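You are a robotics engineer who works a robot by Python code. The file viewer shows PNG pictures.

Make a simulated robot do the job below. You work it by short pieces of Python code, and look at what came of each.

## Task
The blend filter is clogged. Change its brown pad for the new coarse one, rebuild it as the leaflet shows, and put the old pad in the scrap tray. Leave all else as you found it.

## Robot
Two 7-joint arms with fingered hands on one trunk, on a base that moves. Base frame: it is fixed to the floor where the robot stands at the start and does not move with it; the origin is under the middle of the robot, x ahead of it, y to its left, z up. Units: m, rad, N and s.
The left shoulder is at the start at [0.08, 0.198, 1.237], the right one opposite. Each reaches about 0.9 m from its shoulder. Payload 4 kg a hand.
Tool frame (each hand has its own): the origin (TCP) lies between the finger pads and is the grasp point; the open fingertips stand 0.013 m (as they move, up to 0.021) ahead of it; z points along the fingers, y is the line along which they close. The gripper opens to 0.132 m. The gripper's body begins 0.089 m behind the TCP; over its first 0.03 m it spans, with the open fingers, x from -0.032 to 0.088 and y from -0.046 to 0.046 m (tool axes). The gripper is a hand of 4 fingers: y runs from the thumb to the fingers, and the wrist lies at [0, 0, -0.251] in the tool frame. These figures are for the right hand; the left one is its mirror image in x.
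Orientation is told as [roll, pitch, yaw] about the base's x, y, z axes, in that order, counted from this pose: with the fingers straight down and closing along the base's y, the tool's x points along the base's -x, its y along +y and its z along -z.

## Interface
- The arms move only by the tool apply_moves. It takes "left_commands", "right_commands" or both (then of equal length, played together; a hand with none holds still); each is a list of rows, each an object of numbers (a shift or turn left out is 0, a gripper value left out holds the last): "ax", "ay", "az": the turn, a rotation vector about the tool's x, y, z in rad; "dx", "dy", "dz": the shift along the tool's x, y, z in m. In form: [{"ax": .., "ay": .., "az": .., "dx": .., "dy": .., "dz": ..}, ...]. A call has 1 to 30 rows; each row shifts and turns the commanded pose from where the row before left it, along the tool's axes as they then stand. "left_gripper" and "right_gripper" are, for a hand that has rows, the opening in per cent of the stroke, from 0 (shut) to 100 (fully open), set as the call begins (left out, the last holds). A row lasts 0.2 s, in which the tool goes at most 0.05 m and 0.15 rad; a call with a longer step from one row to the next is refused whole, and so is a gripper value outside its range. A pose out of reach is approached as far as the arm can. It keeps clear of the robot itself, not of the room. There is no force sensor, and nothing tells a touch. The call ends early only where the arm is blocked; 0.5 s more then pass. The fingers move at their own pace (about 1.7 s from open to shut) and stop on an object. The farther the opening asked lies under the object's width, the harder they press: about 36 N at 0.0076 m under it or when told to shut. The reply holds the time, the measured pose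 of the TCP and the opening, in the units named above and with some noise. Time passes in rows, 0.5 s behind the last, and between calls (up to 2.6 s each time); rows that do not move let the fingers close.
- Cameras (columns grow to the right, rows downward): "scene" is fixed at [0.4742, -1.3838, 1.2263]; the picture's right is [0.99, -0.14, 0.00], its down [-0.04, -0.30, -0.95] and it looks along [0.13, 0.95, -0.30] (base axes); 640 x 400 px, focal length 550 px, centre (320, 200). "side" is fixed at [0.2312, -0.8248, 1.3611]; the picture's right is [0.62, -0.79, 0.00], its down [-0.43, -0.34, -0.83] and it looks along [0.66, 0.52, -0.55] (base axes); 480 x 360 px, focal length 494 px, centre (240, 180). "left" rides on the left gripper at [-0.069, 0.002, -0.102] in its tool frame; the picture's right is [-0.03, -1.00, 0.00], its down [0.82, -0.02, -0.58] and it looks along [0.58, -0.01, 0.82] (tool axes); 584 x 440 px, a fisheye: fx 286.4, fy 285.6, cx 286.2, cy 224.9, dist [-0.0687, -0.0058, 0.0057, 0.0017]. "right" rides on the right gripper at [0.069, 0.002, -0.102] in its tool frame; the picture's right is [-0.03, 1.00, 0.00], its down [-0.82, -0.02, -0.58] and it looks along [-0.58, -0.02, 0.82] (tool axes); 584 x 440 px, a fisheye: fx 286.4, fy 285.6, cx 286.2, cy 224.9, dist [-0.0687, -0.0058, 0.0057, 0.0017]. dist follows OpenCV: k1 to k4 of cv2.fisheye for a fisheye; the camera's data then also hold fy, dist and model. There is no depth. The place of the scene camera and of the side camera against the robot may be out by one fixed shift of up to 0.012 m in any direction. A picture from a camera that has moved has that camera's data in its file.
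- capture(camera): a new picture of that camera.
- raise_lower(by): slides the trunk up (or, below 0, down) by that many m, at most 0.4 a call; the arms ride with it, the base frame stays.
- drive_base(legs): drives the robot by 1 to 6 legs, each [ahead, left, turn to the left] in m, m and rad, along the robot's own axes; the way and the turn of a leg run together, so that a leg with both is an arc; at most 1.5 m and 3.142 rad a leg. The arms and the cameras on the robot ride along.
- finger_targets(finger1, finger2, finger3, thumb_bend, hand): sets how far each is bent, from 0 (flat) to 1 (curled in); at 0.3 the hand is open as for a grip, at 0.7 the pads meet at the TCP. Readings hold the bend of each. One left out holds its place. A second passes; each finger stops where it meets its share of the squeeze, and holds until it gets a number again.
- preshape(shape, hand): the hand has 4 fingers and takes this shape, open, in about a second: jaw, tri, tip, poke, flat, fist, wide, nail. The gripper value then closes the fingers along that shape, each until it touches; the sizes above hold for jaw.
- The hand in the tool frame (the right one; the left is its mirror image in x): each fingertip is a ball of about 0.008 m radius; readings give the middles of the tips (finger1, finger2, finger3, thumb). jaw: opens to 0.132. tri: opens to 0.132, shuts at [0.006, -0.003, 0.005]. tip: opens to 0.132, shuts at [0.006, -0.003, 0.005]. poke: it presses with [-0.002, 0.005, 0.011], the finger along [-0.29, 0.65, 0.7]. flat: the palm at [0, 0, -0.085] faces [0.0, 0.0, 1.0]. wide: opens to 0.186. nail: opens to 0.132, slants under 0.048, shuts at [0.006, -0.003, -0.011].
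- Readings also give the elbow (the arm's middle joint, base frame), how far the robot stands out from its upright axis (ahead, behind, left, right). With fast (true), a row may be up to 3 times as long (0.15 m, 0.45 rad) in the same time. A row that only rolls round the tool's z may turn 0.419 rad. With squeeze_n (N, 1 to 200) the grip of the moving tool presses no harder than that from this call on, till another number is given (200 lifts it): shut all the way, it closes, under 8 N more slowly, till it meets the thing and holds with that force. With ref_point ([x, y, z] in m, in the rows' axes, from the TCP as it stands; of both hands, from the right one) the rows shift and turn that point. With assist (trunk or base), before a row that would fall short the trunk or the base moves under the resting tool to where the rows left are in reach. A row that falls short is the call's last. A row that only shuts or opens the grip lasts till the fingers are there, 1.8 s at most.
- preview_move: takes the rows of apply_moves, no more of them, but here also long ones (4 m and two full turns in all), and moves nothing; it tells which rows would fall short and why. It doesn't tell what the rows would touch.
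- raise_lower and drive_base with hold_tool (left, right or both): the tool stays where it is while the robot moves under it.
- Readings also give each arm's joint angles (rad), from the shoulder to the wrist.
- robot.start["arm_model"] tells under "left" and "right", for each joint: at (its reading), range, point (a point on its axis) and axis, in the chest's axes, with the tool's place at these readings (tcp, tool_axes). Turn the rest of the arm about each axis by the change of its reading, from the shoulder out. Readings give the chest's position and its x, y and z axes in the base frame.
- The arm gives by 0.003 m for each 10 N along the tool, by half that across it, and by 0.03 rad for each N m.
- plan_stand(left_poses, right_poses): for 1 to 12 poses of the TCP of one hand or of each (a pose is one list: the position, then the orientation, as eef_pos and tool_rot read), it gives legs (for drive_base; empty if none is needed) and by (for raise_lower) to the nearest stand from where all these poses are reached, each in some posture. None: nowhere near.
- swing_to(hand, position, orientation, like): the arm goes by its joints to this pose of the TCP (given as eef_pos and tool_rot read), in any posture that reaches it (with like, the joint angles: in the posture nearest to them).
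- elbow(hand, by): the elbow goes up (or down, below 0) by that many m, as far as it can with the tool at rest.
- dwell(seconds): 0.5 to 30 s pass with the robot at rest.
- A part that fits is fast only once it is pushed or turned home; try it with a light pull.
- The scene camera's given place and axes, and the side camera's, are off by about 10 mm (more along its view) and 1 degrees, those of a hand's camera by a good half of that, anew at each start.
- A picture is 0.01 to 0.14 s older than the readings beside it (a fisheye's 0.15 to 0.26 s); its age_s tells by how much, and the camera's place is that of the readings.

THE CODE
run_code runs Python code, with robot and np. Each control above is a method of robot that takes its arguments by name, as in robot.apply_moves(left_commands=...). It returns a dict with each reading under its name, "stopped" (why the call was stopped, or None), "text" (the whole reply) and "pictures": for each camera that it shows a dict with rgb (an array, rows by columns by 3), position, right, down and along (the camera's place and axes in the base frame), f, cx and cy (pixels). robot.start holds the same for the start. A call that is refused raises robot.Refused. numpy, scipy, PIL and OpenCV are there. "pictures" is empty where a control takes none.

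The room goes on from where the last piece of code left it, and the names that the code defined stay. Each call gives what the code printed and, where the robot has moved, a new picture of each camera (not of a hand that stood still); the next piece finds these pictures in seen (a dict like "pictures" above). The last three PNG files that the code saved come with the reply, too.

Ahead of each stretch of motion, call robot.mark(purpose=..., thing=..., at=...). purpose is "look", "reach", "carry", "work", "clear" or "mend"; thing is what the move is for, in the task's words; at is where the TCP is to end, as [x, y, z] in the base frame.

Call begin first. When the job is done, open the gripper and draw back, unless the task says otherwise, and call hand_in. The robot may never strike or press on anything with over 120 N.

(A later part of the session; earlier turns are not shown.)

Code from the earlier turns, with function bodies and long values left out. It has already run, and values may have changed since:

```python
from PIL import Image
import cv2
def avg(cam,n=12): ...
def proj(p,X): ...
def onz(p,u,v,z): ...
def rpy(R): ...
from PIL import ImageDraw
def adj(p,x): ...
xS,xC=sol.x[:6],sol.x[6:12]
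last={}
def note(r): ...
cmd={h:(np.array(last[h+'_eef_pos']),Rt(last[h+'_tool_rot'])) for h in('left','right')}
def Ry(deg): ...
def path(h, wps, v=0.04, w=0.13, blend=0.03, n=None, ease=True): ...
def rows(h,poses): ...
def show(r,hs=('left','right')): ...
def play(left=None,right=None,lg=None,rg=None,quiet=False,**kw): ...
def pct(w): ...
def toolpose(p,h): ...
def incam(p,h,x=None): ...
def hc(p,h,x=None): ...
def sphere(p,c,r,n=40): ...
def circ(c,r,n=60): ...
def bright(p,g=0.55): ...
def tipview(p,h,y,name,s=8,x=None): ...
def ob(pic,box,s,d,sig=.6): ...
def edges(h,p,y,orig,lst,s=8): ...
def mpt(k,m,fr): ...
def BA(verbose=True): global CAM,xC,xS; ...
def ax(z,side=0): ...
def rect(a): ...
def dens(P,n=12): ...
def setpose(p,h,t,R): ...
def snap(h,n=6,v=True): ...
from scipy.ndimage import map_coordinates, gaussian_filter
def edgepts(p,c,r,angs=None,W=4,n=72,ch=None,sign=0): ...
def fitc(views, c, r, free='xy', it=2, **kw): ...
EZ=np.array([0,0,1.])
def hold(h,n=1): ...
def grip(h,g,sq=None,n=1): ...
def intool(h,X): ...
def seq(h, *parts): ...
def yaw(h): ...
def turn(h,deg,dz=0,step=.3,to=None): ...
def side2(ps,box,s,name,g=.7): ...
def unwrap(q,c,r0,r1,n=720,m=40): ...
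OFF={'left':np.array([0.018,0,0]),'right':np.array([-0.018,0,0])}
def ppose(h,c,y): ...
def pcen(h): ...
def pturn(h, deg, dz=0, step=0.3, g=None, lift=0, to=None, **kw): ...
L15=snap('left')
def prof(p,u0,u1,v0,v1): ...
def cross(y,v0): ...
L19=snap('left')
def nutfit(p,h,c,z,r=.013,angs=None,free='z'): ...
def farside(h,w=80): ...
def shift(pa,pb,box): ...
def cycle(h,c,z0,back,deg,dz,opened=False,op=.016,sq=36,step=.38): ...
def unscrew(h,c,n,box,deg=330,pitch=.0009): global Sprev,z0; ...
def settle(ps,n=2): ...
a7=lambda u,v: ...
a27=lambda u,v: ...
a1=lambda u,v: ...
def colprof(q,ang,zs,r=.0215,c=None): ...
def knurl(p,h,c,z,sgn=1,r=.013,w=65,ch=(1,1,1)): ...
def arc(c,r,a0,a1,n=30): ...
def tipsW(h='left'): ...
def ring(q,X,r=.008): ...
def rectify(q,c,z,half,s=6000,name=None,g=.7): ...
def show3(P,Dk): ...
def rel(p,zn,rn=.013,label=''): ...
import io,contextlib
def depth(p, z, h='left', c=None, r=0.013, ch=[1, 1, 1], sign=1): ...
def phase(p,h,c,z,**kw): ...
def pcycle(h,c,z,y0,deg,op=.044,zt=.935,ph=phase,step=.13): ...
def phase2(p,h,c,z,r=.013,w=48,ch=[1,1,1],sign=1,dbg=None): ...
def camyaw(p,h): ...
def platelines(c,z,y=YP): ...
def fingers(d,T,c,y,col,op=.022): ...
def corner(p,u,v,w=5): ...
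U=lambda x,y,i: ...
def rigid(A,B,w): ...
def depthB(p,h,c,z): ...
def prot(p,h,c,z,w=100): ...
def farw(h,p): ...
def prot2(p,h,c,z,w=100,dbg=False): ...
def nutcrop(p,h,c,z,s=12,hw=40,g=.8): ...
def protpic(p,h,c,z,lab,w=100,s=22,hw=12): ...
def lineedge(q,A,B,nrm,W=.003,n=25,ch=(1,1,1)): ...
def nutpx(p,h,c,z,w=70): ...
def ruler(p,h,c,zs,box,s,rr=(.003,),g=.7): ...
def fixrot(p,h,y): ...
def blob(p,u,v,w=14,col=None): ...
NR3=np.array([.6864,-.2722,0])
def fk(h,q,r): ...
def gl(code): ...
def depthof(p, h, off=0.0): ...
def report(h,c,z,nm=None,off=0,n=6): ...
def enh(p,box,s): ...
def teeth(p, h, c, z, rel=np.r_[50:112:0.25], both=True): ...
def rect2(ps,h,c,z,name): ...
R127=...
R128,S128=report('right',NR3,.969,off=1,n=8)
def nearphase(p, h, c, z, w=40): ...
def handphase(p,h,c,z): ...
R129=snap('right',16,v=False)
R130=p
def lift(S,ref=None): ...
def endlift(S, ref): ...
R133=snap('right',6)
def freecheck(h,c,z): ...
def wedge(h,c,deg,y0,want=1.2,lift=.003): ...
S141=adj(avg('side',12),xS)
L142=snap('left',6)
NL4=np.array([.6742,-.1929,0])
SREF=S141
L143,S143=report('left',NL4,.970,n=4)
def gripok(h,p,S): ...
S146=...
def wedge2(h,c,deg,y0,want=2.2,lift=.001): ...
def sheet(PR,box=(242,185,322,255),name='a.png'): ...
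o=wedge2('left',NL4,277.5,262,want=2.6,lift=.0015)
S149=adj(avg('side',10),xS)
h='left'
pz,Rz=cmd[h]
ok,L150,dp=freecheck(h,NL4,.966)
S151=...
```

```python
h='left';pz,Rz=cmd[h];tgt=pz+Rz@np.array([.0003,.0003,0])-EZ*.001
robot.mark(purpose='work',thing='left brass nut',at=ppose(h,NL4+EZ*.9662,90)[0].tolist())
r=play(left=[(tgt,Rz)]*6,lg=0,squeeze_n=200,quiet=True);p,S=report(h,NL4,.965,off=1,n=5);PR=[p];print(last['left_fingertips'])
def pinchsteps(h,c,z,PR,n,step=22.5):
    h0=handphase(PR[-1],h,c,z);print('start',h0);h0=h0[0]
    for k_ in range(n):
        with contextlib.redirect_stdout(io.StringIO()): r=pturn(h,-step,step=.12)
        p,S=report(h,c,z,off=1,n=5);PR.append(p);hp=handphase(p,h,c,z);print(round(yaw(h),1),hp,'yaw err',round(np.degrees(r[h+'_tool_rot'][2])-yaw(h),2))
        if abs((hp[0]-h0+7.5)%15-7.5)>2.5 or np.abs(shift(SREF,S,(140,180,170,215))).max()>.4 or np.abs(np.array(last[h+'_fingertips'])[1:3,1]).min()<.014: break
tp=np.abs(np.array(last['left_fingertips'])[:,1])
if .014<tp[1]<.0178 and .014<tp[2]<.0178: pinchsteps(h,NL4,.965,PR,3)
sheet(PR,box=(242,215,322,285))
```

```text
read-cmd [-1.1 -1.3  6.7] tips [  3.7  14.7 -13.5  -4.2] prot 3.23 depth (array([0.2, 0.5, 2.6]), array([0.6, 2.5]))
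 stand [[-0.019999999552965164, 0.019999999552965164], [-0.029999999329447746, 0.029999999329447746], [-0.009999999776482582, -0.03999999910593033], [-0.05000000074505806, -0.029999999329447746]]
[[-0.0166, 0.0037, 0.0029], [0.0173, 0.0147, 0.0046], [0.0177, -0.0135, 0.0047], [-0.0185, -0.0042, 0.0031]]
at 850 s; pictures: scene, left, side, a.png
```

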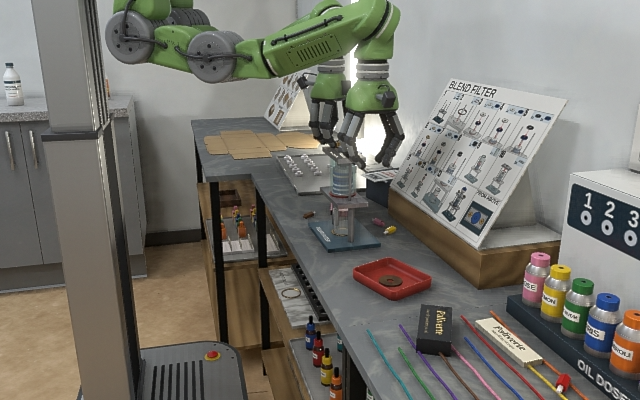

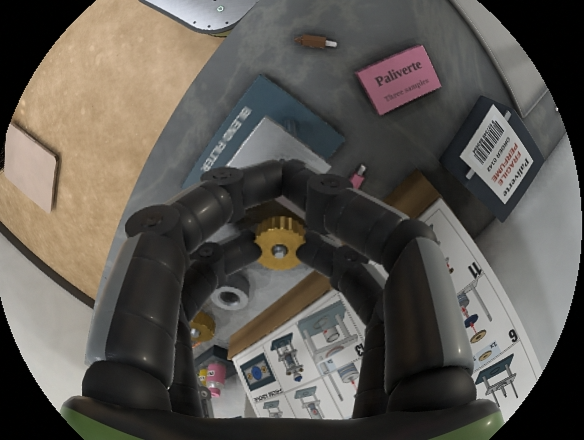

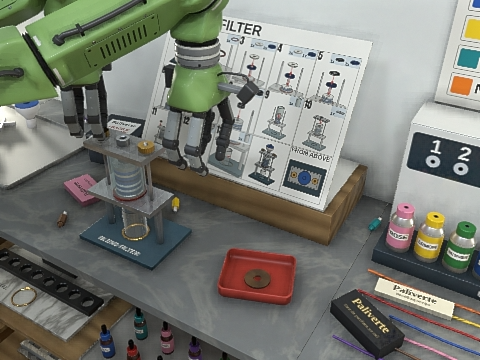

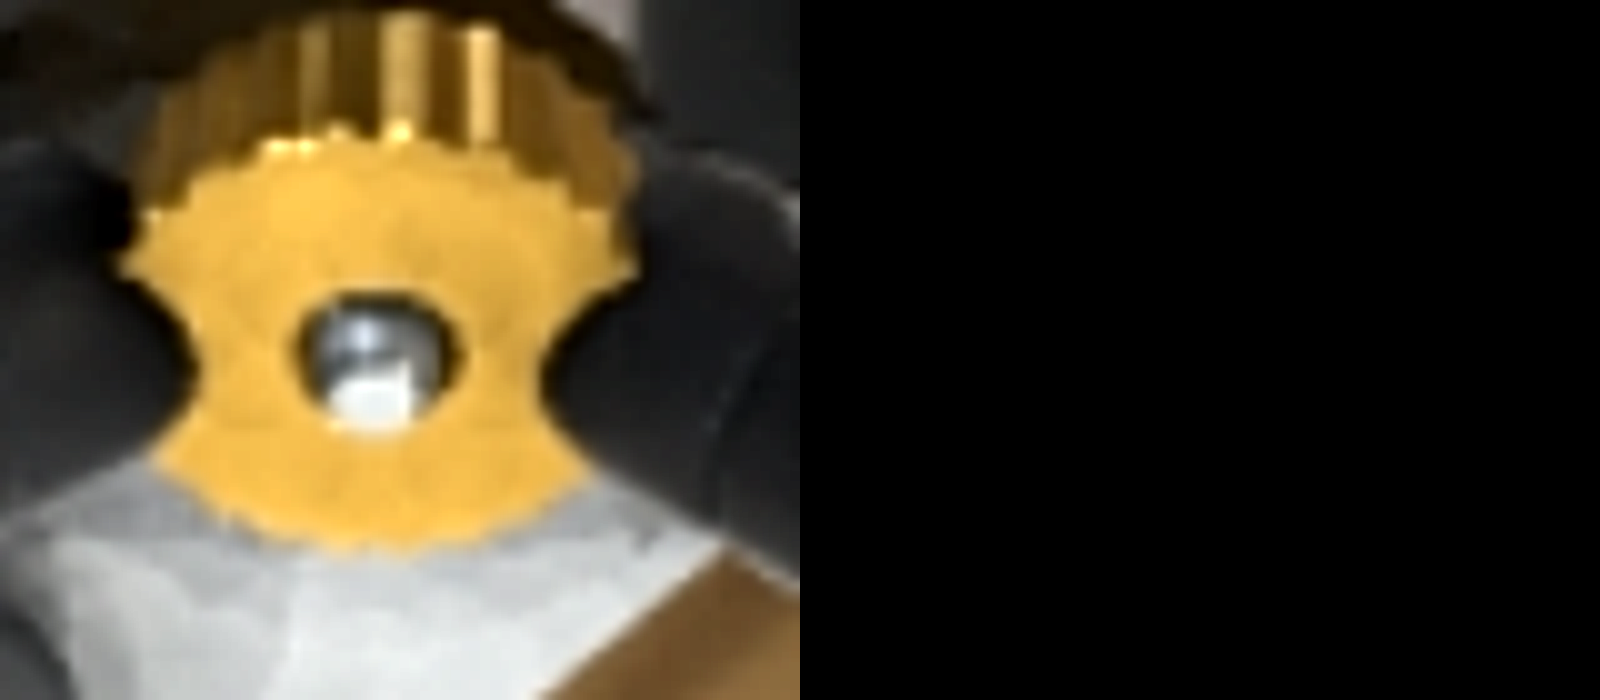

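```python
h='left';pz,Rz=cmd[h];tgt=pz+Rz@np.array([0,.0003,0])-EZ*.0022
r=play(left=[(pz,Rz),(tgt,Rz),(tgt,Rz)],lg=pct(.034),quiet=True);p=snap(h,3,v=False);print(depthof(p,h,1),np.array(r['left_fingertips'])[:,1])
r=play(left=hold(h,1),lg=0,squeeze_n=200,quiet=True);p,S=report(h,NL4,.964,off=1,n=5);PR=[p];print(last['left_fingertips'])
tp=np.abs(np.array(last['left_fingertips'])[:,1])
if .0145<tp[1]<.018 and .0145<tp[2]<.018: pinchsteps(h,NL4,.964,PR,3)
sheet(PR,box=(242,215,322,285))
```

```text
(array([ 0.9, -0. ,  3.1]), array([0. , 2.2])) [ 0.0246  0.0249 -0.0254 -0.0239]
 read-cmd [-1.7 -0.5  7.9] tips [  6.4  15.5 -16.7  -1.4] prot 2.72 depth (array([ 3.4, -0. ,  4. ]), array([-0.1,  0.5]))
 stand [[0.029999999329447746, -0.0], [-0.009999999776482582, -0.019999999552965164], [-0.0, -0.05000000074505806], [-0.09000000357627869, -0.0]]
[[-0.0181, 0.0064, 0.0043], [0.0187, 0.0155, 0.0037], [0.0183, -0.0167, 0.0038], [-0.0195, -0.0014, 0.0042]]
start (np.float64(12.6), 0.151, np.float64(8.0), 0.04)
 read-cmd [-2.2 -1.7  5.9] tips [  6.2  14.1 -13.8   0.7] prot 3.49 depth (array([1.2, 0. , 1.2]), array([ 0.1, -0.3]))
 stand [[0.0, 0.0], [-0.019999999552965164, 0.0], [0.009999999776482582, -0.03999999910593033], [-0.029999999329447746, 0.009999999776482582]]
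112.5 (np.float64(13.2), 0.041, np.float64(11.4), 0.029) yaw err -0.26
at 855 s; pictures: scene, left, side, a.png
```

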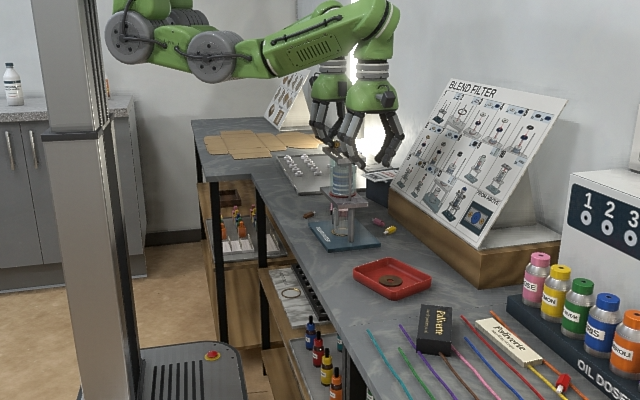

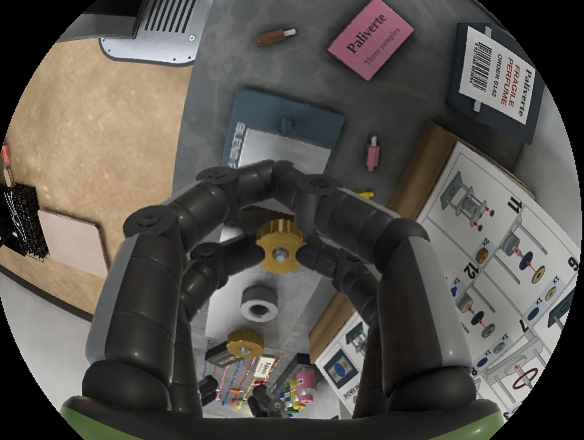

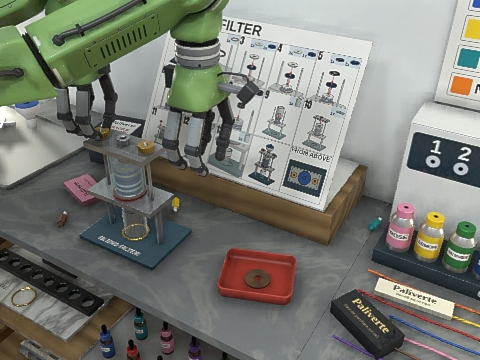

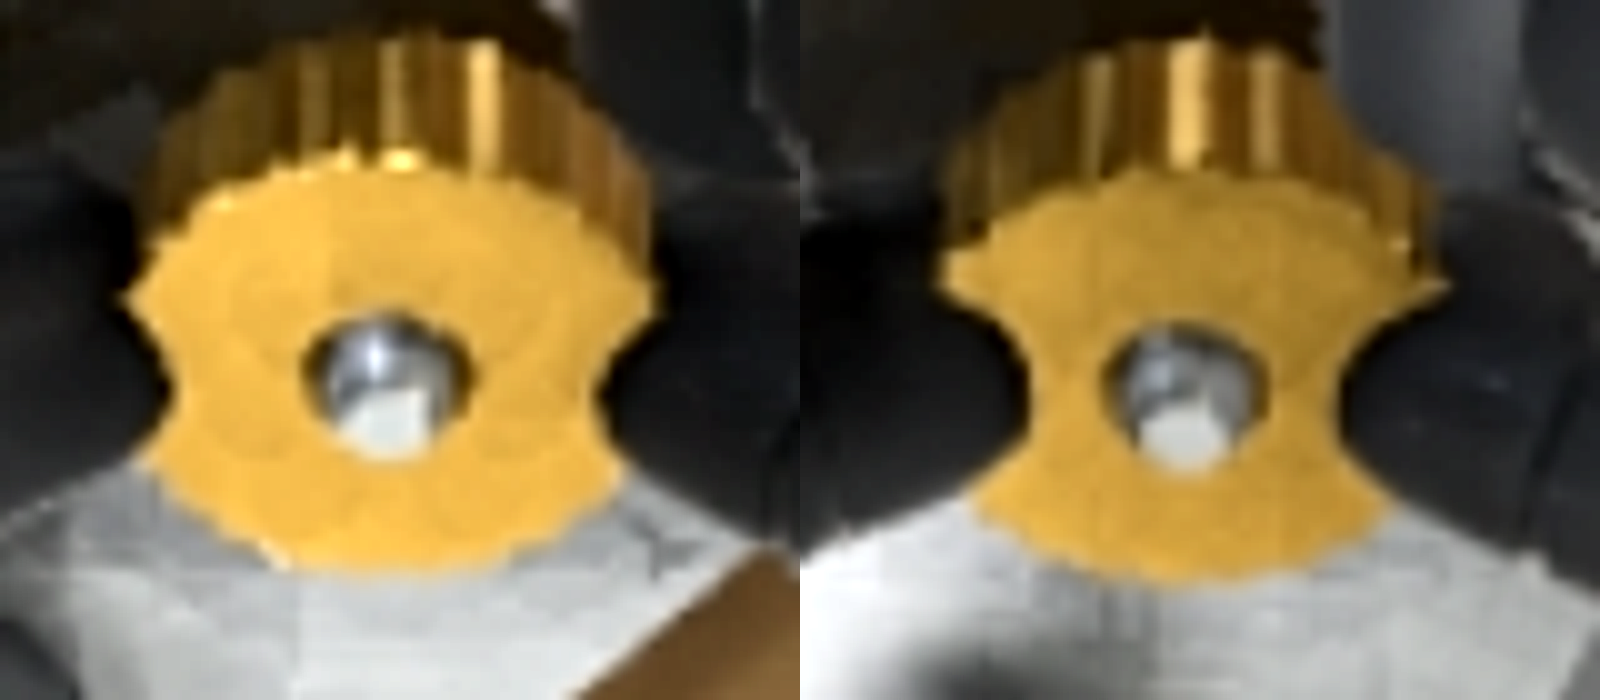

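```python
def stripes(p,h,c,z):
    # the near side's stripes, unrolled against the angle in the hand's frame
    q=hc(p,h);t,R=toolpose(p,h);y=np.degrees(rpy(R)[2])+(180 if h=='left' else 0)
    im=p['rgb'].astype(float);u,v=proj(q,c*[1,1,0]+EZ*z)[0]
    with contextlib.redirect_stdout(io.StringIO()): x=fitc([(q,y+np.r_[-44:45:2.])],c*[1,1,0]+EZ*z,.013,'xy',W=4,ch=[1,0,-1],sign=-1,it=3);xh=fitc([(q,y+np.r_[50:130:4.,230:310:4.])],x[:3],.0037,'xy',W=2,it=3)
    e=np.array([-np.sin(np.radians(y)),np.cos(np.radians(y)),0]);X0=x[:3]+e*((xh[:3]-x[:3])@e)
    an=np.arange(-50,50,.125);tt=np.radians(y+180-an);zz=np.linspace(-.011,.003,112)
    X=X0+np.stack([np.outer(np.ones(112),.0128*np.cos(tt)),np.outer(np.ones(112),.0128*np.sin(tt)),np.outer(zz,np.ones(len(tt)))],-1);uv=proj(q,X.reshape(-1,3)).astype(np.float32).reshape(112,-1,2)
    I=Image.fromarray(cv2.remap(bright(p,.6)['rgb'],uv[...,0],uv[...,1],cv2.INTER_CUBIC));d=ImageDraw.Draw(I)
    for a_ in range(-45,46,15): d.line([((a_+50)*8,100),((a_+50)*8,112)],fill=(0,255,0))
    return I
def stripesheet(PR,h,c,z,name='b.png'):
    W=Image.new('RGB',(800,115*len(PR)))
    for i,p in enumerate(PR): W.paste(stripes(p,h,c,z),(0,115*i))
    W.resize((1200,int(W.height*1.5))).save(name)
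with contextlib.redirect_stdout(io.StringIO()): r=pturn('left',-20,step=.12)
p,S=report('left',NL4,.964,off=1,n=6);PR.append(p);print(yaw('left'),handphase(p,'left',NL4,.964),last['left_fingertips'])
sheet(PR[-2:],box=(242,215,322,285));stripesheet(PR,'left',NL4,.964)
```

```text
read-cmd [-1.  -0.9  5.3] tips [  6.2  14.1 -13.8   0.7] prot 4.46 depth (array([0.2, 0.1, 0.3]), array([ 0.1, -0.2]))
 stand [[-0.05000000074505806, 0.009999999776482582], [-0.0, 0.009999999776482582], [-0.009999999776482582, -0.029999999329447746], [-0.05999999865889549, 0.009999999776482582]]
92.50000000000001 (np.float64(12.7), 0.052, np.float64(10.8), 0.057) [[-0.0177, 0.0062, 0.0047], [0.0184, 0.0141, 0.0034], [0.0186, -0.0138, 0.0014], [-0.0193, 0.0007, 0.0026]]
at 856 s; pictures: scene, left, side, a.png, b.png
```

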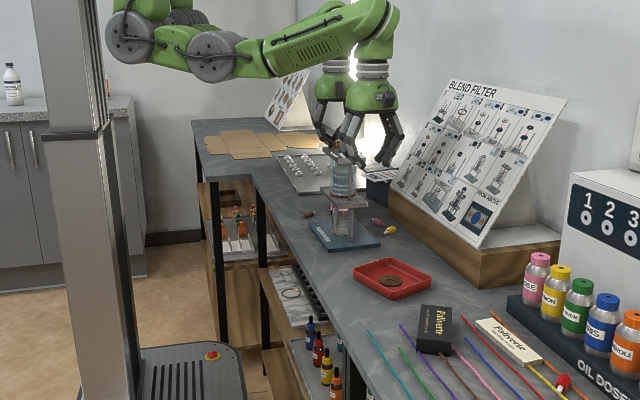

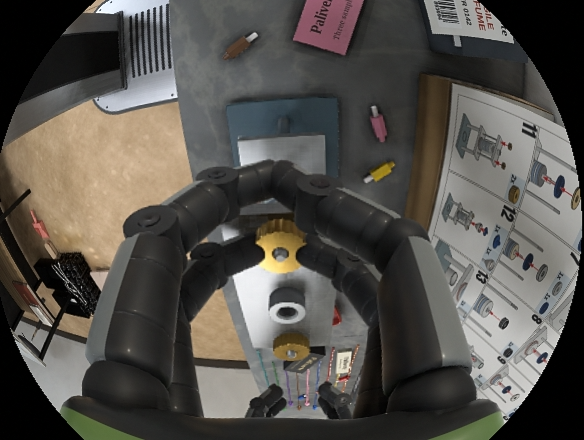

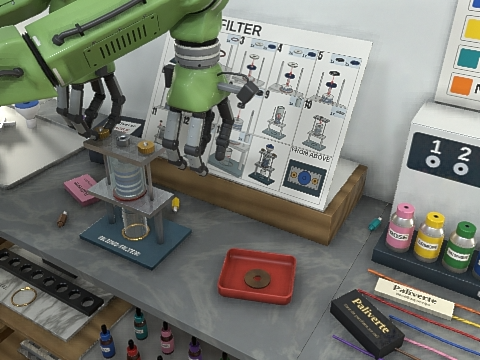

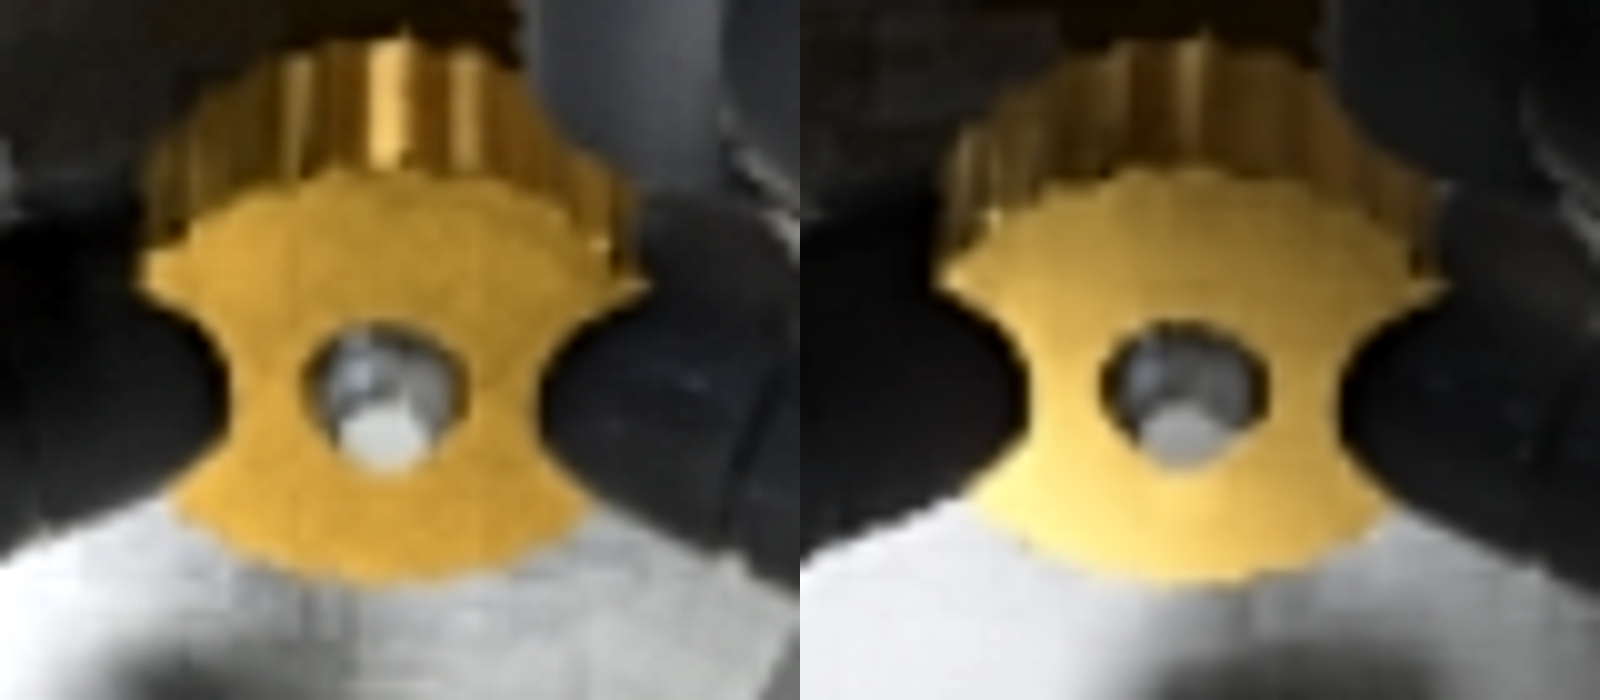

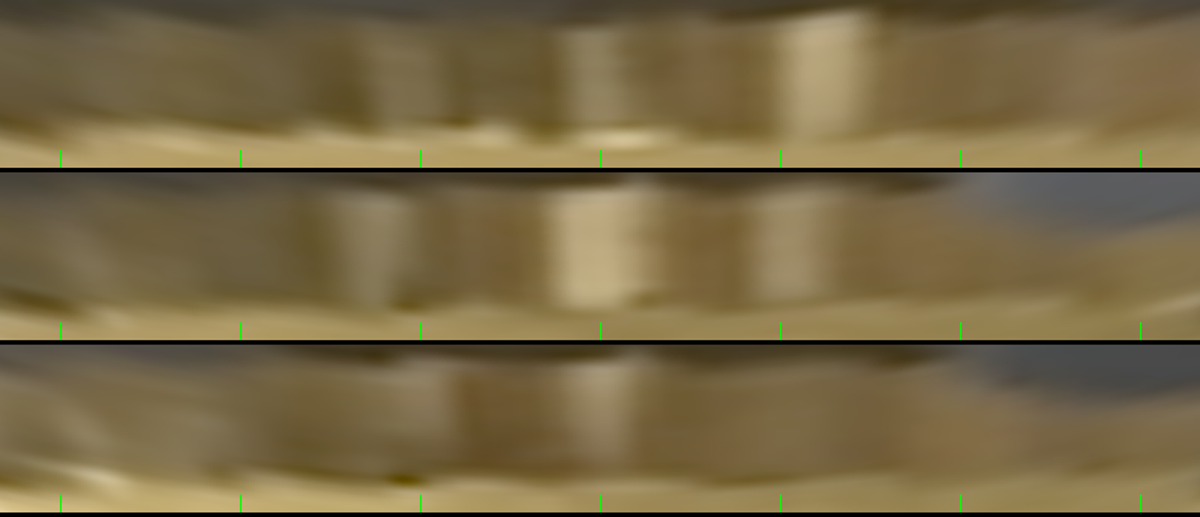

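```python
def toothshift(pa,pb,h):
    # sideways shift of the near top edge's teeth between two pictures of one grip, in degrees of the nut (lag of the nut is positive)
    box=(262,226,300,240) if h=='left' else (256,215,296,229)
    def prof(p):
        im=p['rgb'].astype(float)[...,0];Uu=np.arange(box[0],box[2],.1);V=np.arange(box[1],box[3],.2)
        s=map_coordinates(im,np.meshgrid(V,Uu,indexing='ij'),order=3);lo=gaussian_filter(s[:8].mean(0),25);hi=gaussian_filter(s[-8:].mean(0),25)
        e=((s-lo)/(hi-lo+1e-6)>.5).mean(0);e=gaussian_filter(e,5);return e-gaussian_filter(e,45)
    A_,B_=prof(pa),prof(pb);ks=np.arange(-40,41);cc_=[np.corrcoef(A_[45:-45],B_[45+k:len(B_)-45+k])[0,1] for k in ks];k=ks[np.argmax(cc_)]
    return round(float(-k/10/(27 if h=='left' else 30)*57.3),1),round(max(cc_),2)
print(toothshift(PR[0],PR[1],'left'),toothshift(PR[1],PR[2],'left'),toothshift(R127,R128,'right'),toothshift(R129,R130,'right'))
PL=[PR[-1]]
for k_ in range(3):
    with contextlib.redirect_stdout(io.StringIO()): r=pturn('left',-21,step=.12)
    p,S=report('left',NL4,.964,off=1,n=6);PL.append(p);ts=toothshift(PL[0],p,'left');hp=handphase(p,'left',NL4,.964);print(round(yaw('left'),1),ts,hp)
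    tp=np.array(last['left_fingertips'])[1:3,1]
    if abs(ts[0])>2 or np.abs(shift(SREF,S,(140,180,170,215))).max()>.4 or np.abs(tp-[.0141,-.0138]).max()>.0012: break
sheet(PL,box=(242,215,322,285))
```

```text
(3.8, np.float64(0.83)) (-3.8, np.float64(0.58)) (0.2, np.float64(0.67)) (3.6, np.float64(0.7))
 read-cmd [-2.  -0.9  6.4] tips [  6.2  14.1 -13.8   0.7] prot 4.14 depth (array([ 3.4, -0.1,  3.4]), array([-0. , -0.3]))
 stand [[0.019999999552965164, 0.009999999776482582], [-0.019999999552965164, -0.009999999776482582], [-0.029999999329447746, -0.029999999329447746], [-0.09000000357627869, -0.009999999776482582]]
71.5 (1.1, np.float64(0.72)) (np.float64(13.7), 0.077, np.float64(11.6), 0.03)
 read-cmd [-3.  -1.3  5.9] tips [  6.2  14.1 -13.8   0.7] prot 3.93 depth (array([-0.5,  0.2, -0.4]), array([ 0.2, -0.2]))
 stand [[-0.0, 0.009999999776482582], [-0.0, 0.009999999776482582], [-0.009999999776482582, -0.009999999776482582], [-0.05000000074505806, -0.029999999329447746]]
50.5 (4.2, np.float64(0.45)) (np.float64(0.4), 0.136, np.float64(13.8), 0.045)
at 858 s; pictures: scene, left, side, a.png
```

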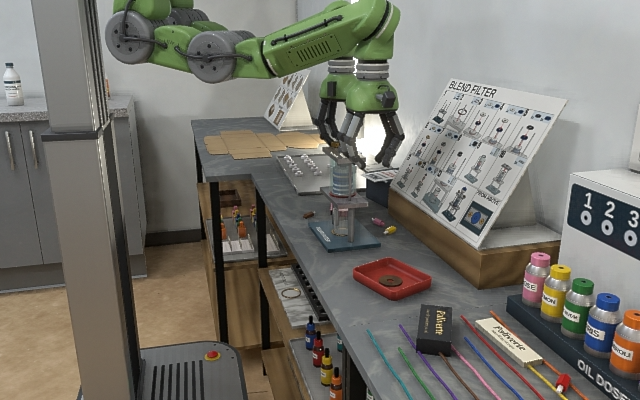

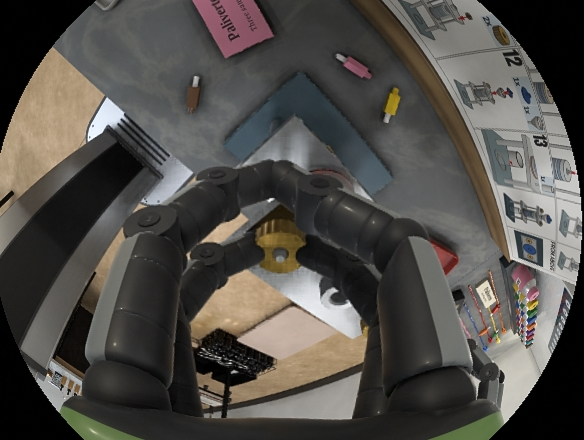

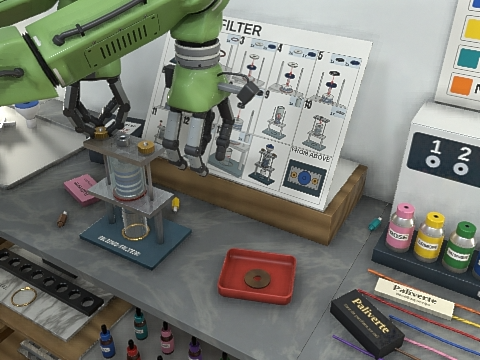

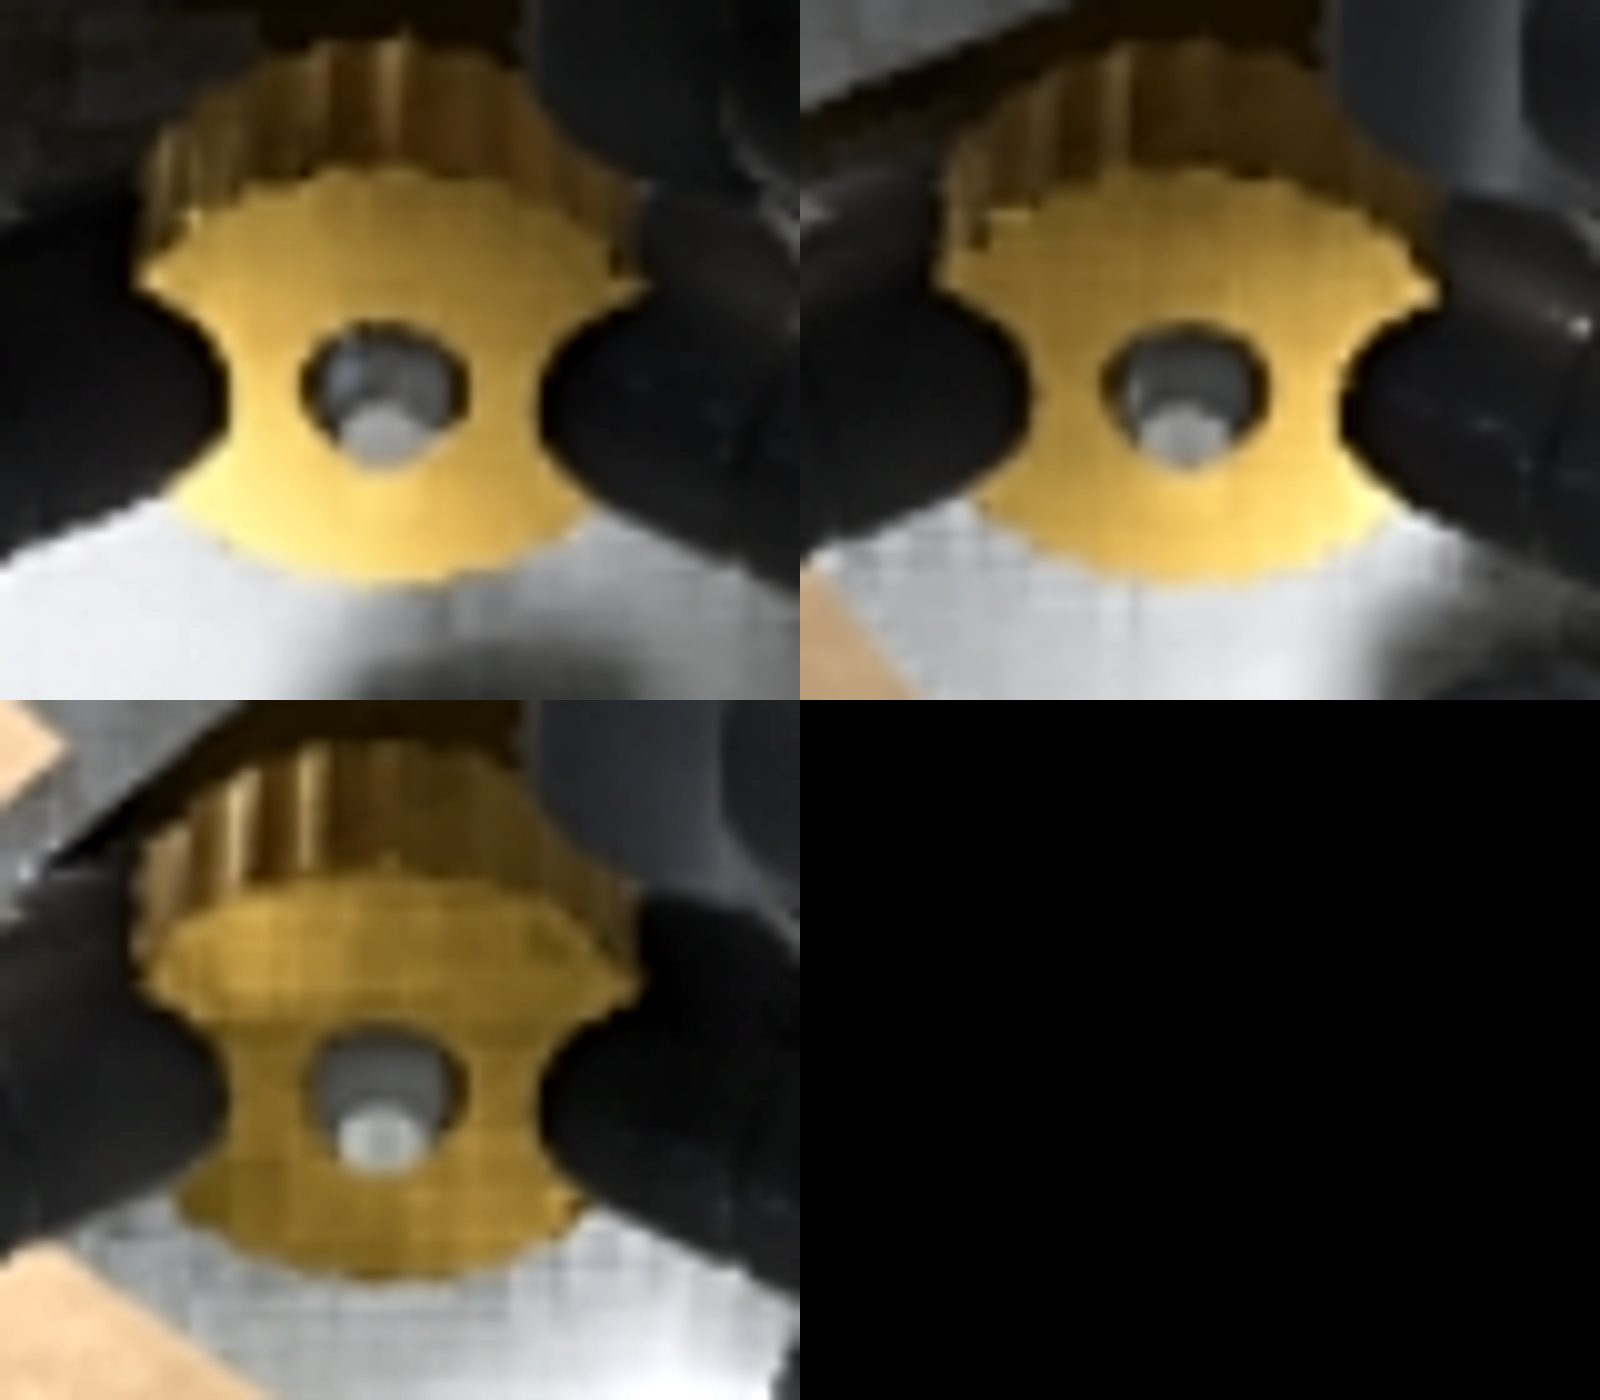

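```python
def plateends(S,ref):
    def band(p,us,u0,v0):
        im=p['rgb'].astype(float);out=[]
        for u_ in us:
            vs=v0+(u_-u0)*.355+np.arange(-3.5,2.5,.1);s=map_coordinates(im[...,2],[vs,np.full(len(vs),u_)],order=3);g=np.gradient(s);k=np.clip(-g,0,None)**2;out.append((k*vs).sum()/k.sum())
        return np.array(out)
    return [round(float(np.median(band(S,us,84,142.2)-band(ref,us,84,142.2))),2) for us in(range(87,98),range(108,120),range(130,141))]
S152=adj(avg('side',14),xS)
print([plateends(S,S141) for S in(S143,S146,S149,S151,S152)])
side2([S141,S152],(78,120,168,205),8.5,'a.png',g=.8)
```

```text
[[-1.24, -0.03, 0.0], [-0.3, 0.02, -0.0], [-1.39, 0.06, 0.0], [-0.21, 0.07, 0.01], [1.08, 0.1, 0.01]]
at 858 s; pictures: a.png
```

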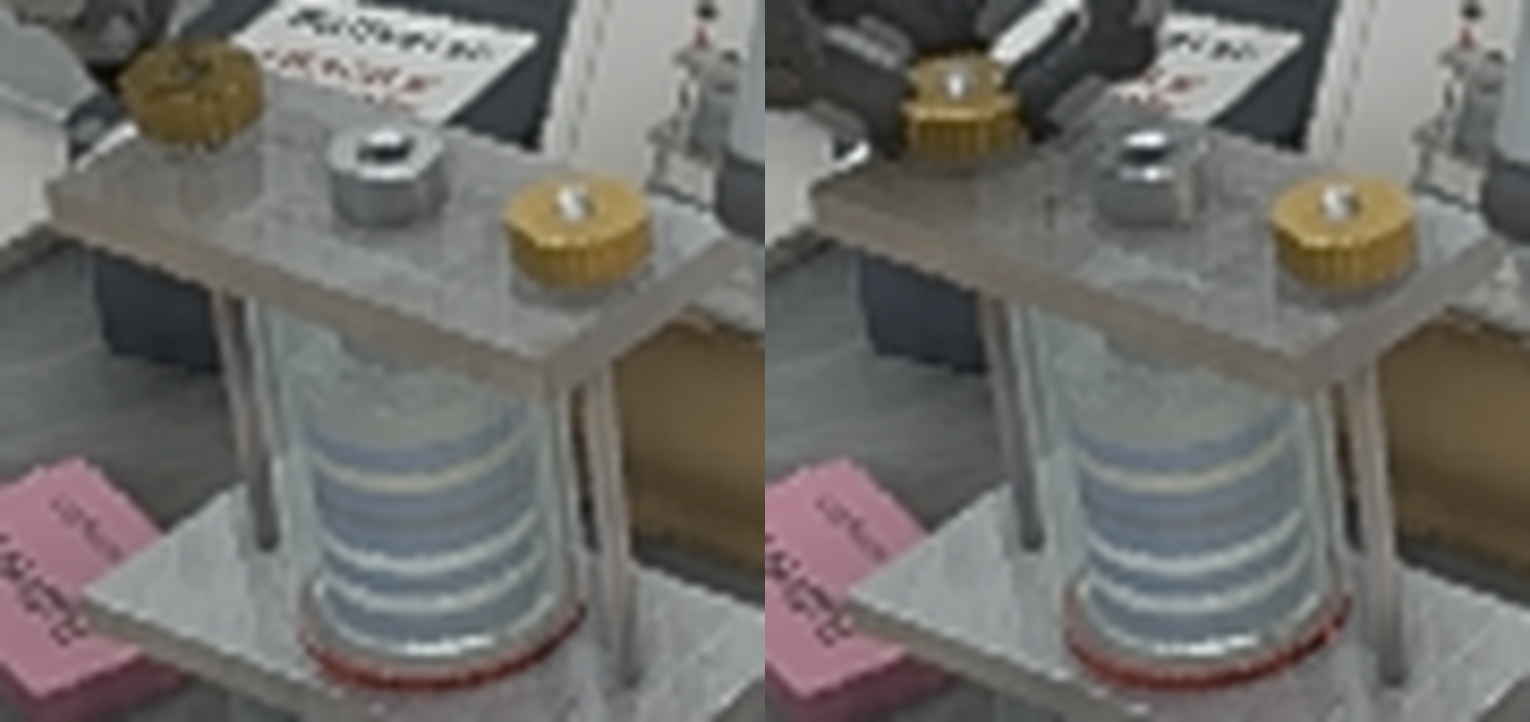

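```python
PL=[PL[-1]];h0=handphase(PL[0],'left',NL4,.964)[0]
for k_ in range(2):
    with contextlib.redirect_stdout(io.StringIO()): r=pturn('left',-21.5,step=.12)
    p,S=report('left',NL4,.964,off=1,n=6);PL.append(p);hp=handphase(p,'left',NL4,.964);print(round(yaw('left'),1),hp,plateends(S,S141),round(np.degrees(r['left_tool_rot'][2])-yaw('left'),2))
    tp=np.array(last['left_fingertips'])[1:3,1]
    if abs((hp[0]-h0+7.5)%15-7.5)>3 or np.abs(shift(SREF,S,(140,180,170,215))).max()>.4 or np.abs(tp-[.0141,-.0138]).max()>.0012: break
sheet(PL,box=(242,215,322,285))
```

```text
read-cmd [-1.2 -1.7  5.8] tips [  6.2  14.1 -13.8   0.7] prot 3.39 depth (array([2.8, 0.2, 2.9]), array([ 0.2, -0.2]))
 stand [[-0.019999999552965164, 0.029999999329447746], [0.0, 0.03999999910593033], [-0.009999999776482582, -0.029999999329447746], [-0.09000000357627869, -0.05000000074505806]]
29.0 (np.float64(1.6), 0.321, np.float64(13.9), 0.075) [-0.38, 0.1, -0.03] -0.41
 read-cmd [-1.2  0.1  6.5] tips [  6.4  14.1 -12.6   6.6] prot 3.99 depth (array([1.7, 0.4, 2. ]), array([0.5, 0.1]))
 stand [[-0.029999999329447746, 0.009999999776482582], [0.019999999552965164, 0.029999999329447746], [0.009999999776482582, -0.07000000029802322], [-0.07999999821186066, -0.05999999865889549]]
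7.5 (np.float64(2.4), 0.072, np.float64(3.0), 0.098) [-0.39, -0.09, -0.05] -0.11
at 861 s; pictures: scene, left, side, a.png
```

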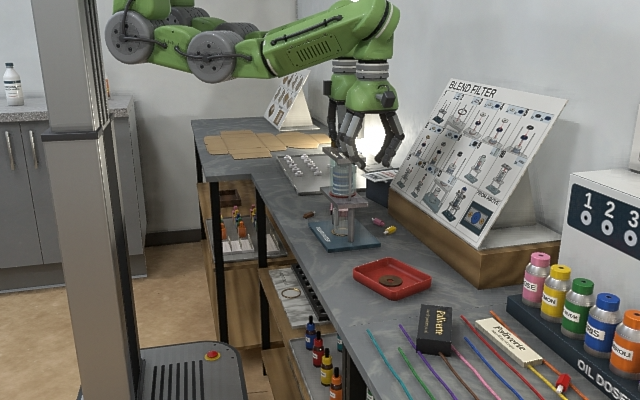

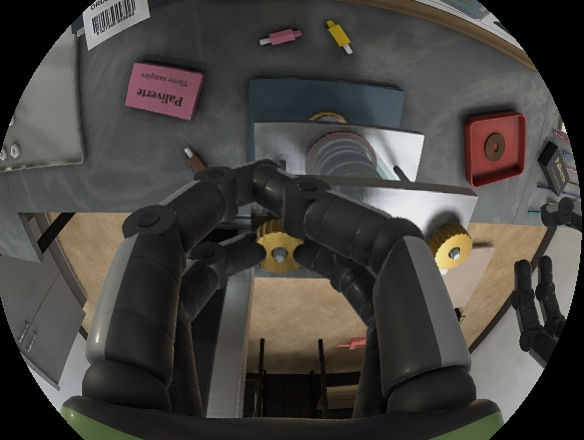

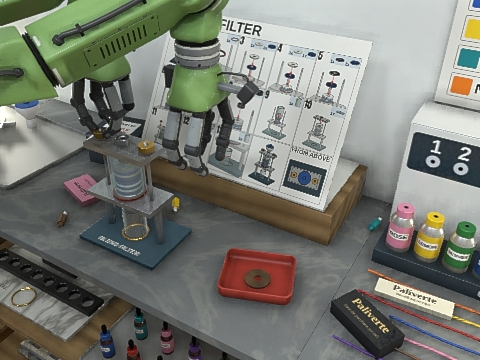

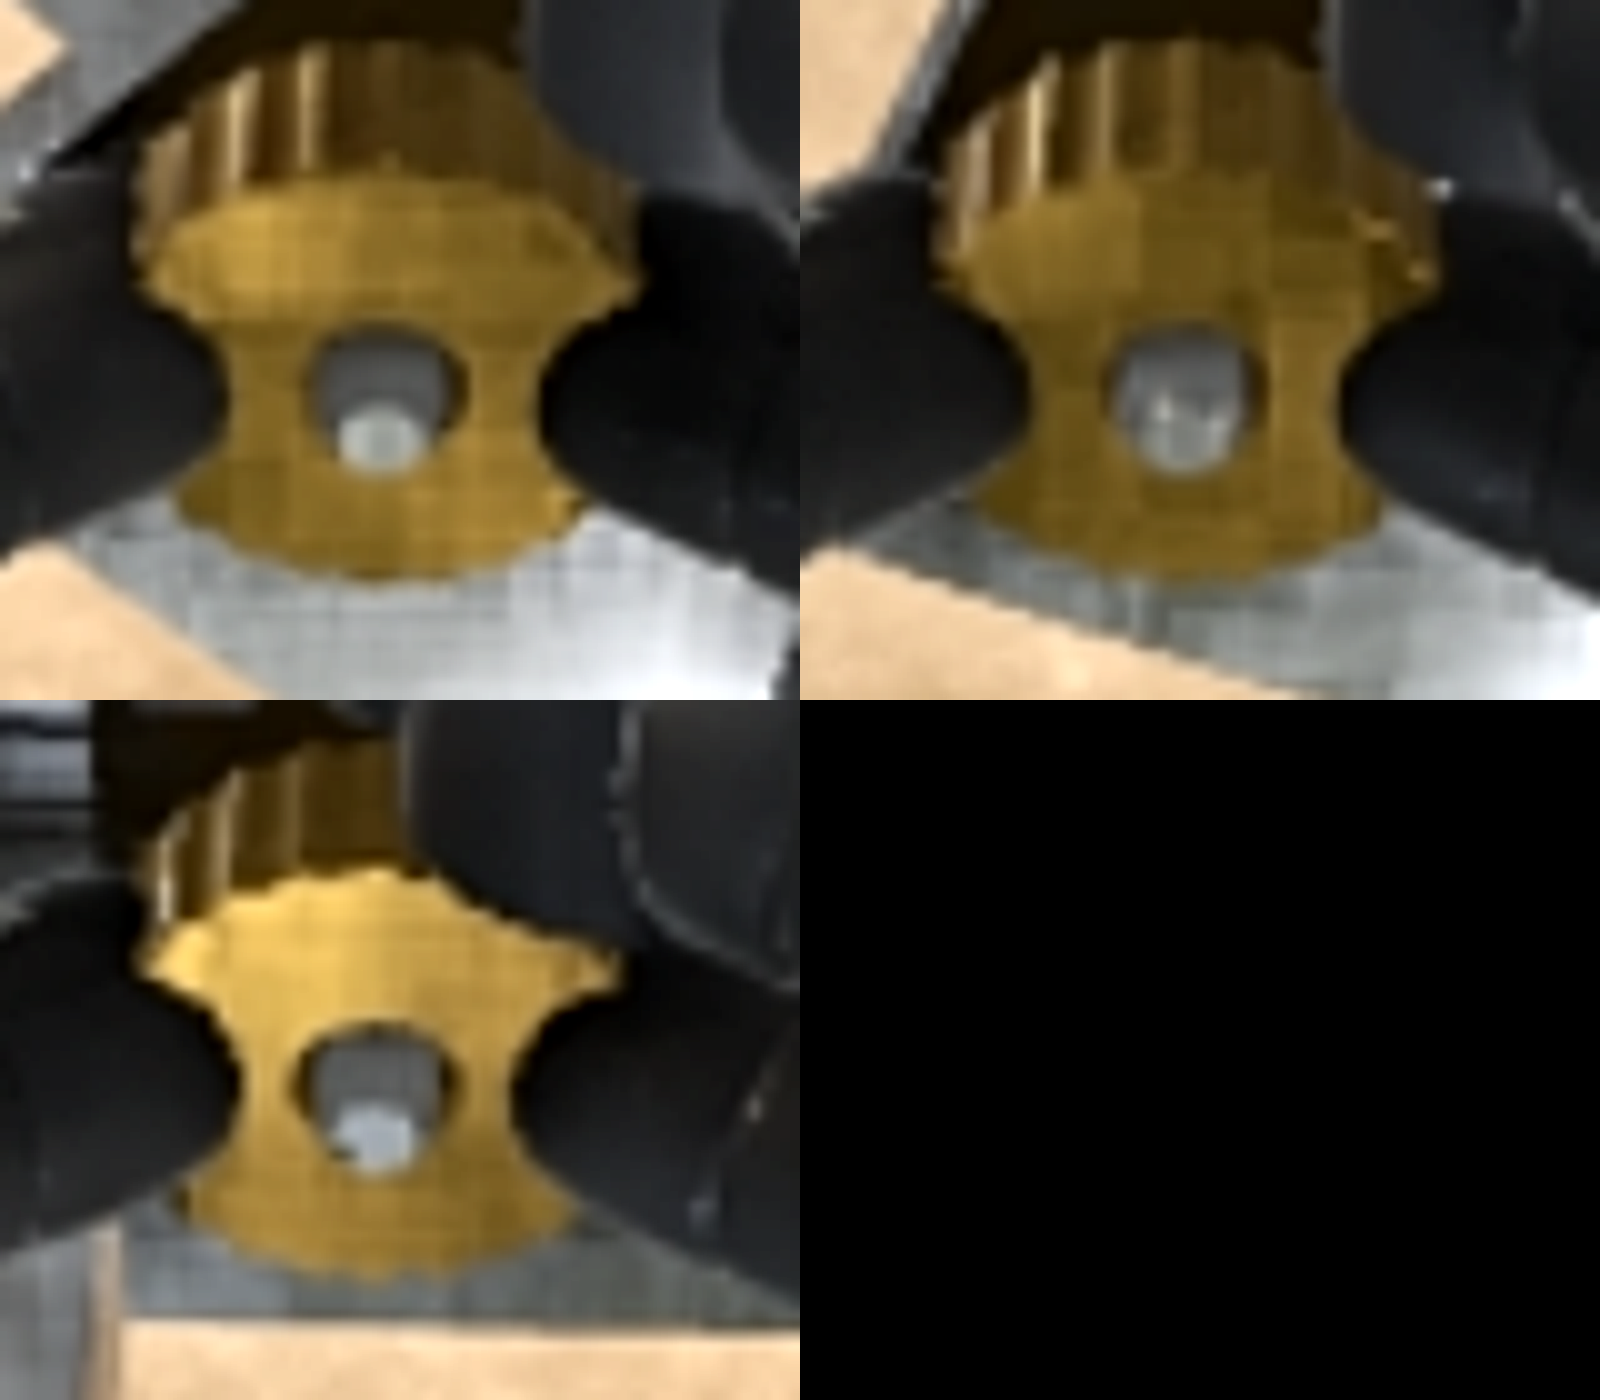

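```python
h='left';pz,Rz=cmd[h]
robot.mark(purpose='clear',thing='left brass nut',at=(pz+EZ*.03).tolist())
r=play(left=settle([(pz+EZ*.003,Rz),(pz+EZ*.006,Rz)],1),lg=pct(.033),quiet=True);L153,S153=report(h,NL4,.964,off=1,n=5);print(last['left_fingertips'],plateends(S153,S141),nearphase(L153,h,NL4,.964),nearphase(PL[-1],h,NL4,.964))
R153=snap('right',6);q=hc(R153,'right')
x=fitc([(q,100+np.r_[-100:101:4.])],np.array([.689,-.290,.968]),.013,'xy',W=5,ch=[1,0,-1],sign=-1,it=3)
x0=fitc([(hc(R133,'right'),100+np.r_[-100:101:4.])],NR3+EZ*.968,.013,'xy',W=5,ch=[1,0,-1],sign=-1,it=3)
NR4=np.array([.6868,-.2720,0])+(x[:3]-x0[:3]);print(NR4)
q=hc(L142,'left');print(fitc([(q,np.r_[0:181:4.])],onz(q,221,11,.966),.013,'xyz',W=4,ch=[1,0,-1],sign=-1,it=3))
sheet([L15,L153],box=(242,210,322,280))
```

```text
read-cmd [-0.4 -2.2  6.5] tips [ 24.4  26.4 -25.  -25.1] prot 2.22 depth (array([ 2.4, -0. ,  7.8]), array([-0. ,  5.9]))
 stand [[-0.0, 0.009999999776482582], [-0.0, 0.009999999776482582], [0.019999999552965164, -0.05999999865889549], [-0.05999999865889549, -0.0]]
[[-0.0181, 0.0244, 0.0051], [0.0179, 0.0264, 0.0052], [0.0173, -0.025, 0.0047], [-0.019, -0.0251, 0.0052]] [-0.33, 0.28, -0.12] [(8.3, 0.077), (8.9, 0.075)] [(10.4, 0.098), (9.8, 0.072)]
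right cam-cmd [ 0.0008 -0.0018  0.0003] read-cmd [ 0.0014 -0.0008  0.0008] mean [ 0.0005 -0.0008  0.001 ] rot err [ 0.0051 -0.0016 -0.0029]
fit [ 0.6851 -0.2861  0.968   0.013 ] n 51 med 0.16
fit [ 0.6869 -0.2693  0.968   0.013 ] n 51 med 0.2
[ 0.685  -0.2888  0.    ]
fit [ 0.6882 -0.2876  0.9673  0.013 ] n 46 med 0.09
[ 0.6882 -0.2876  0.9673  0.013 ]
at 862 s; pictures: scene, left, side, a.png
```

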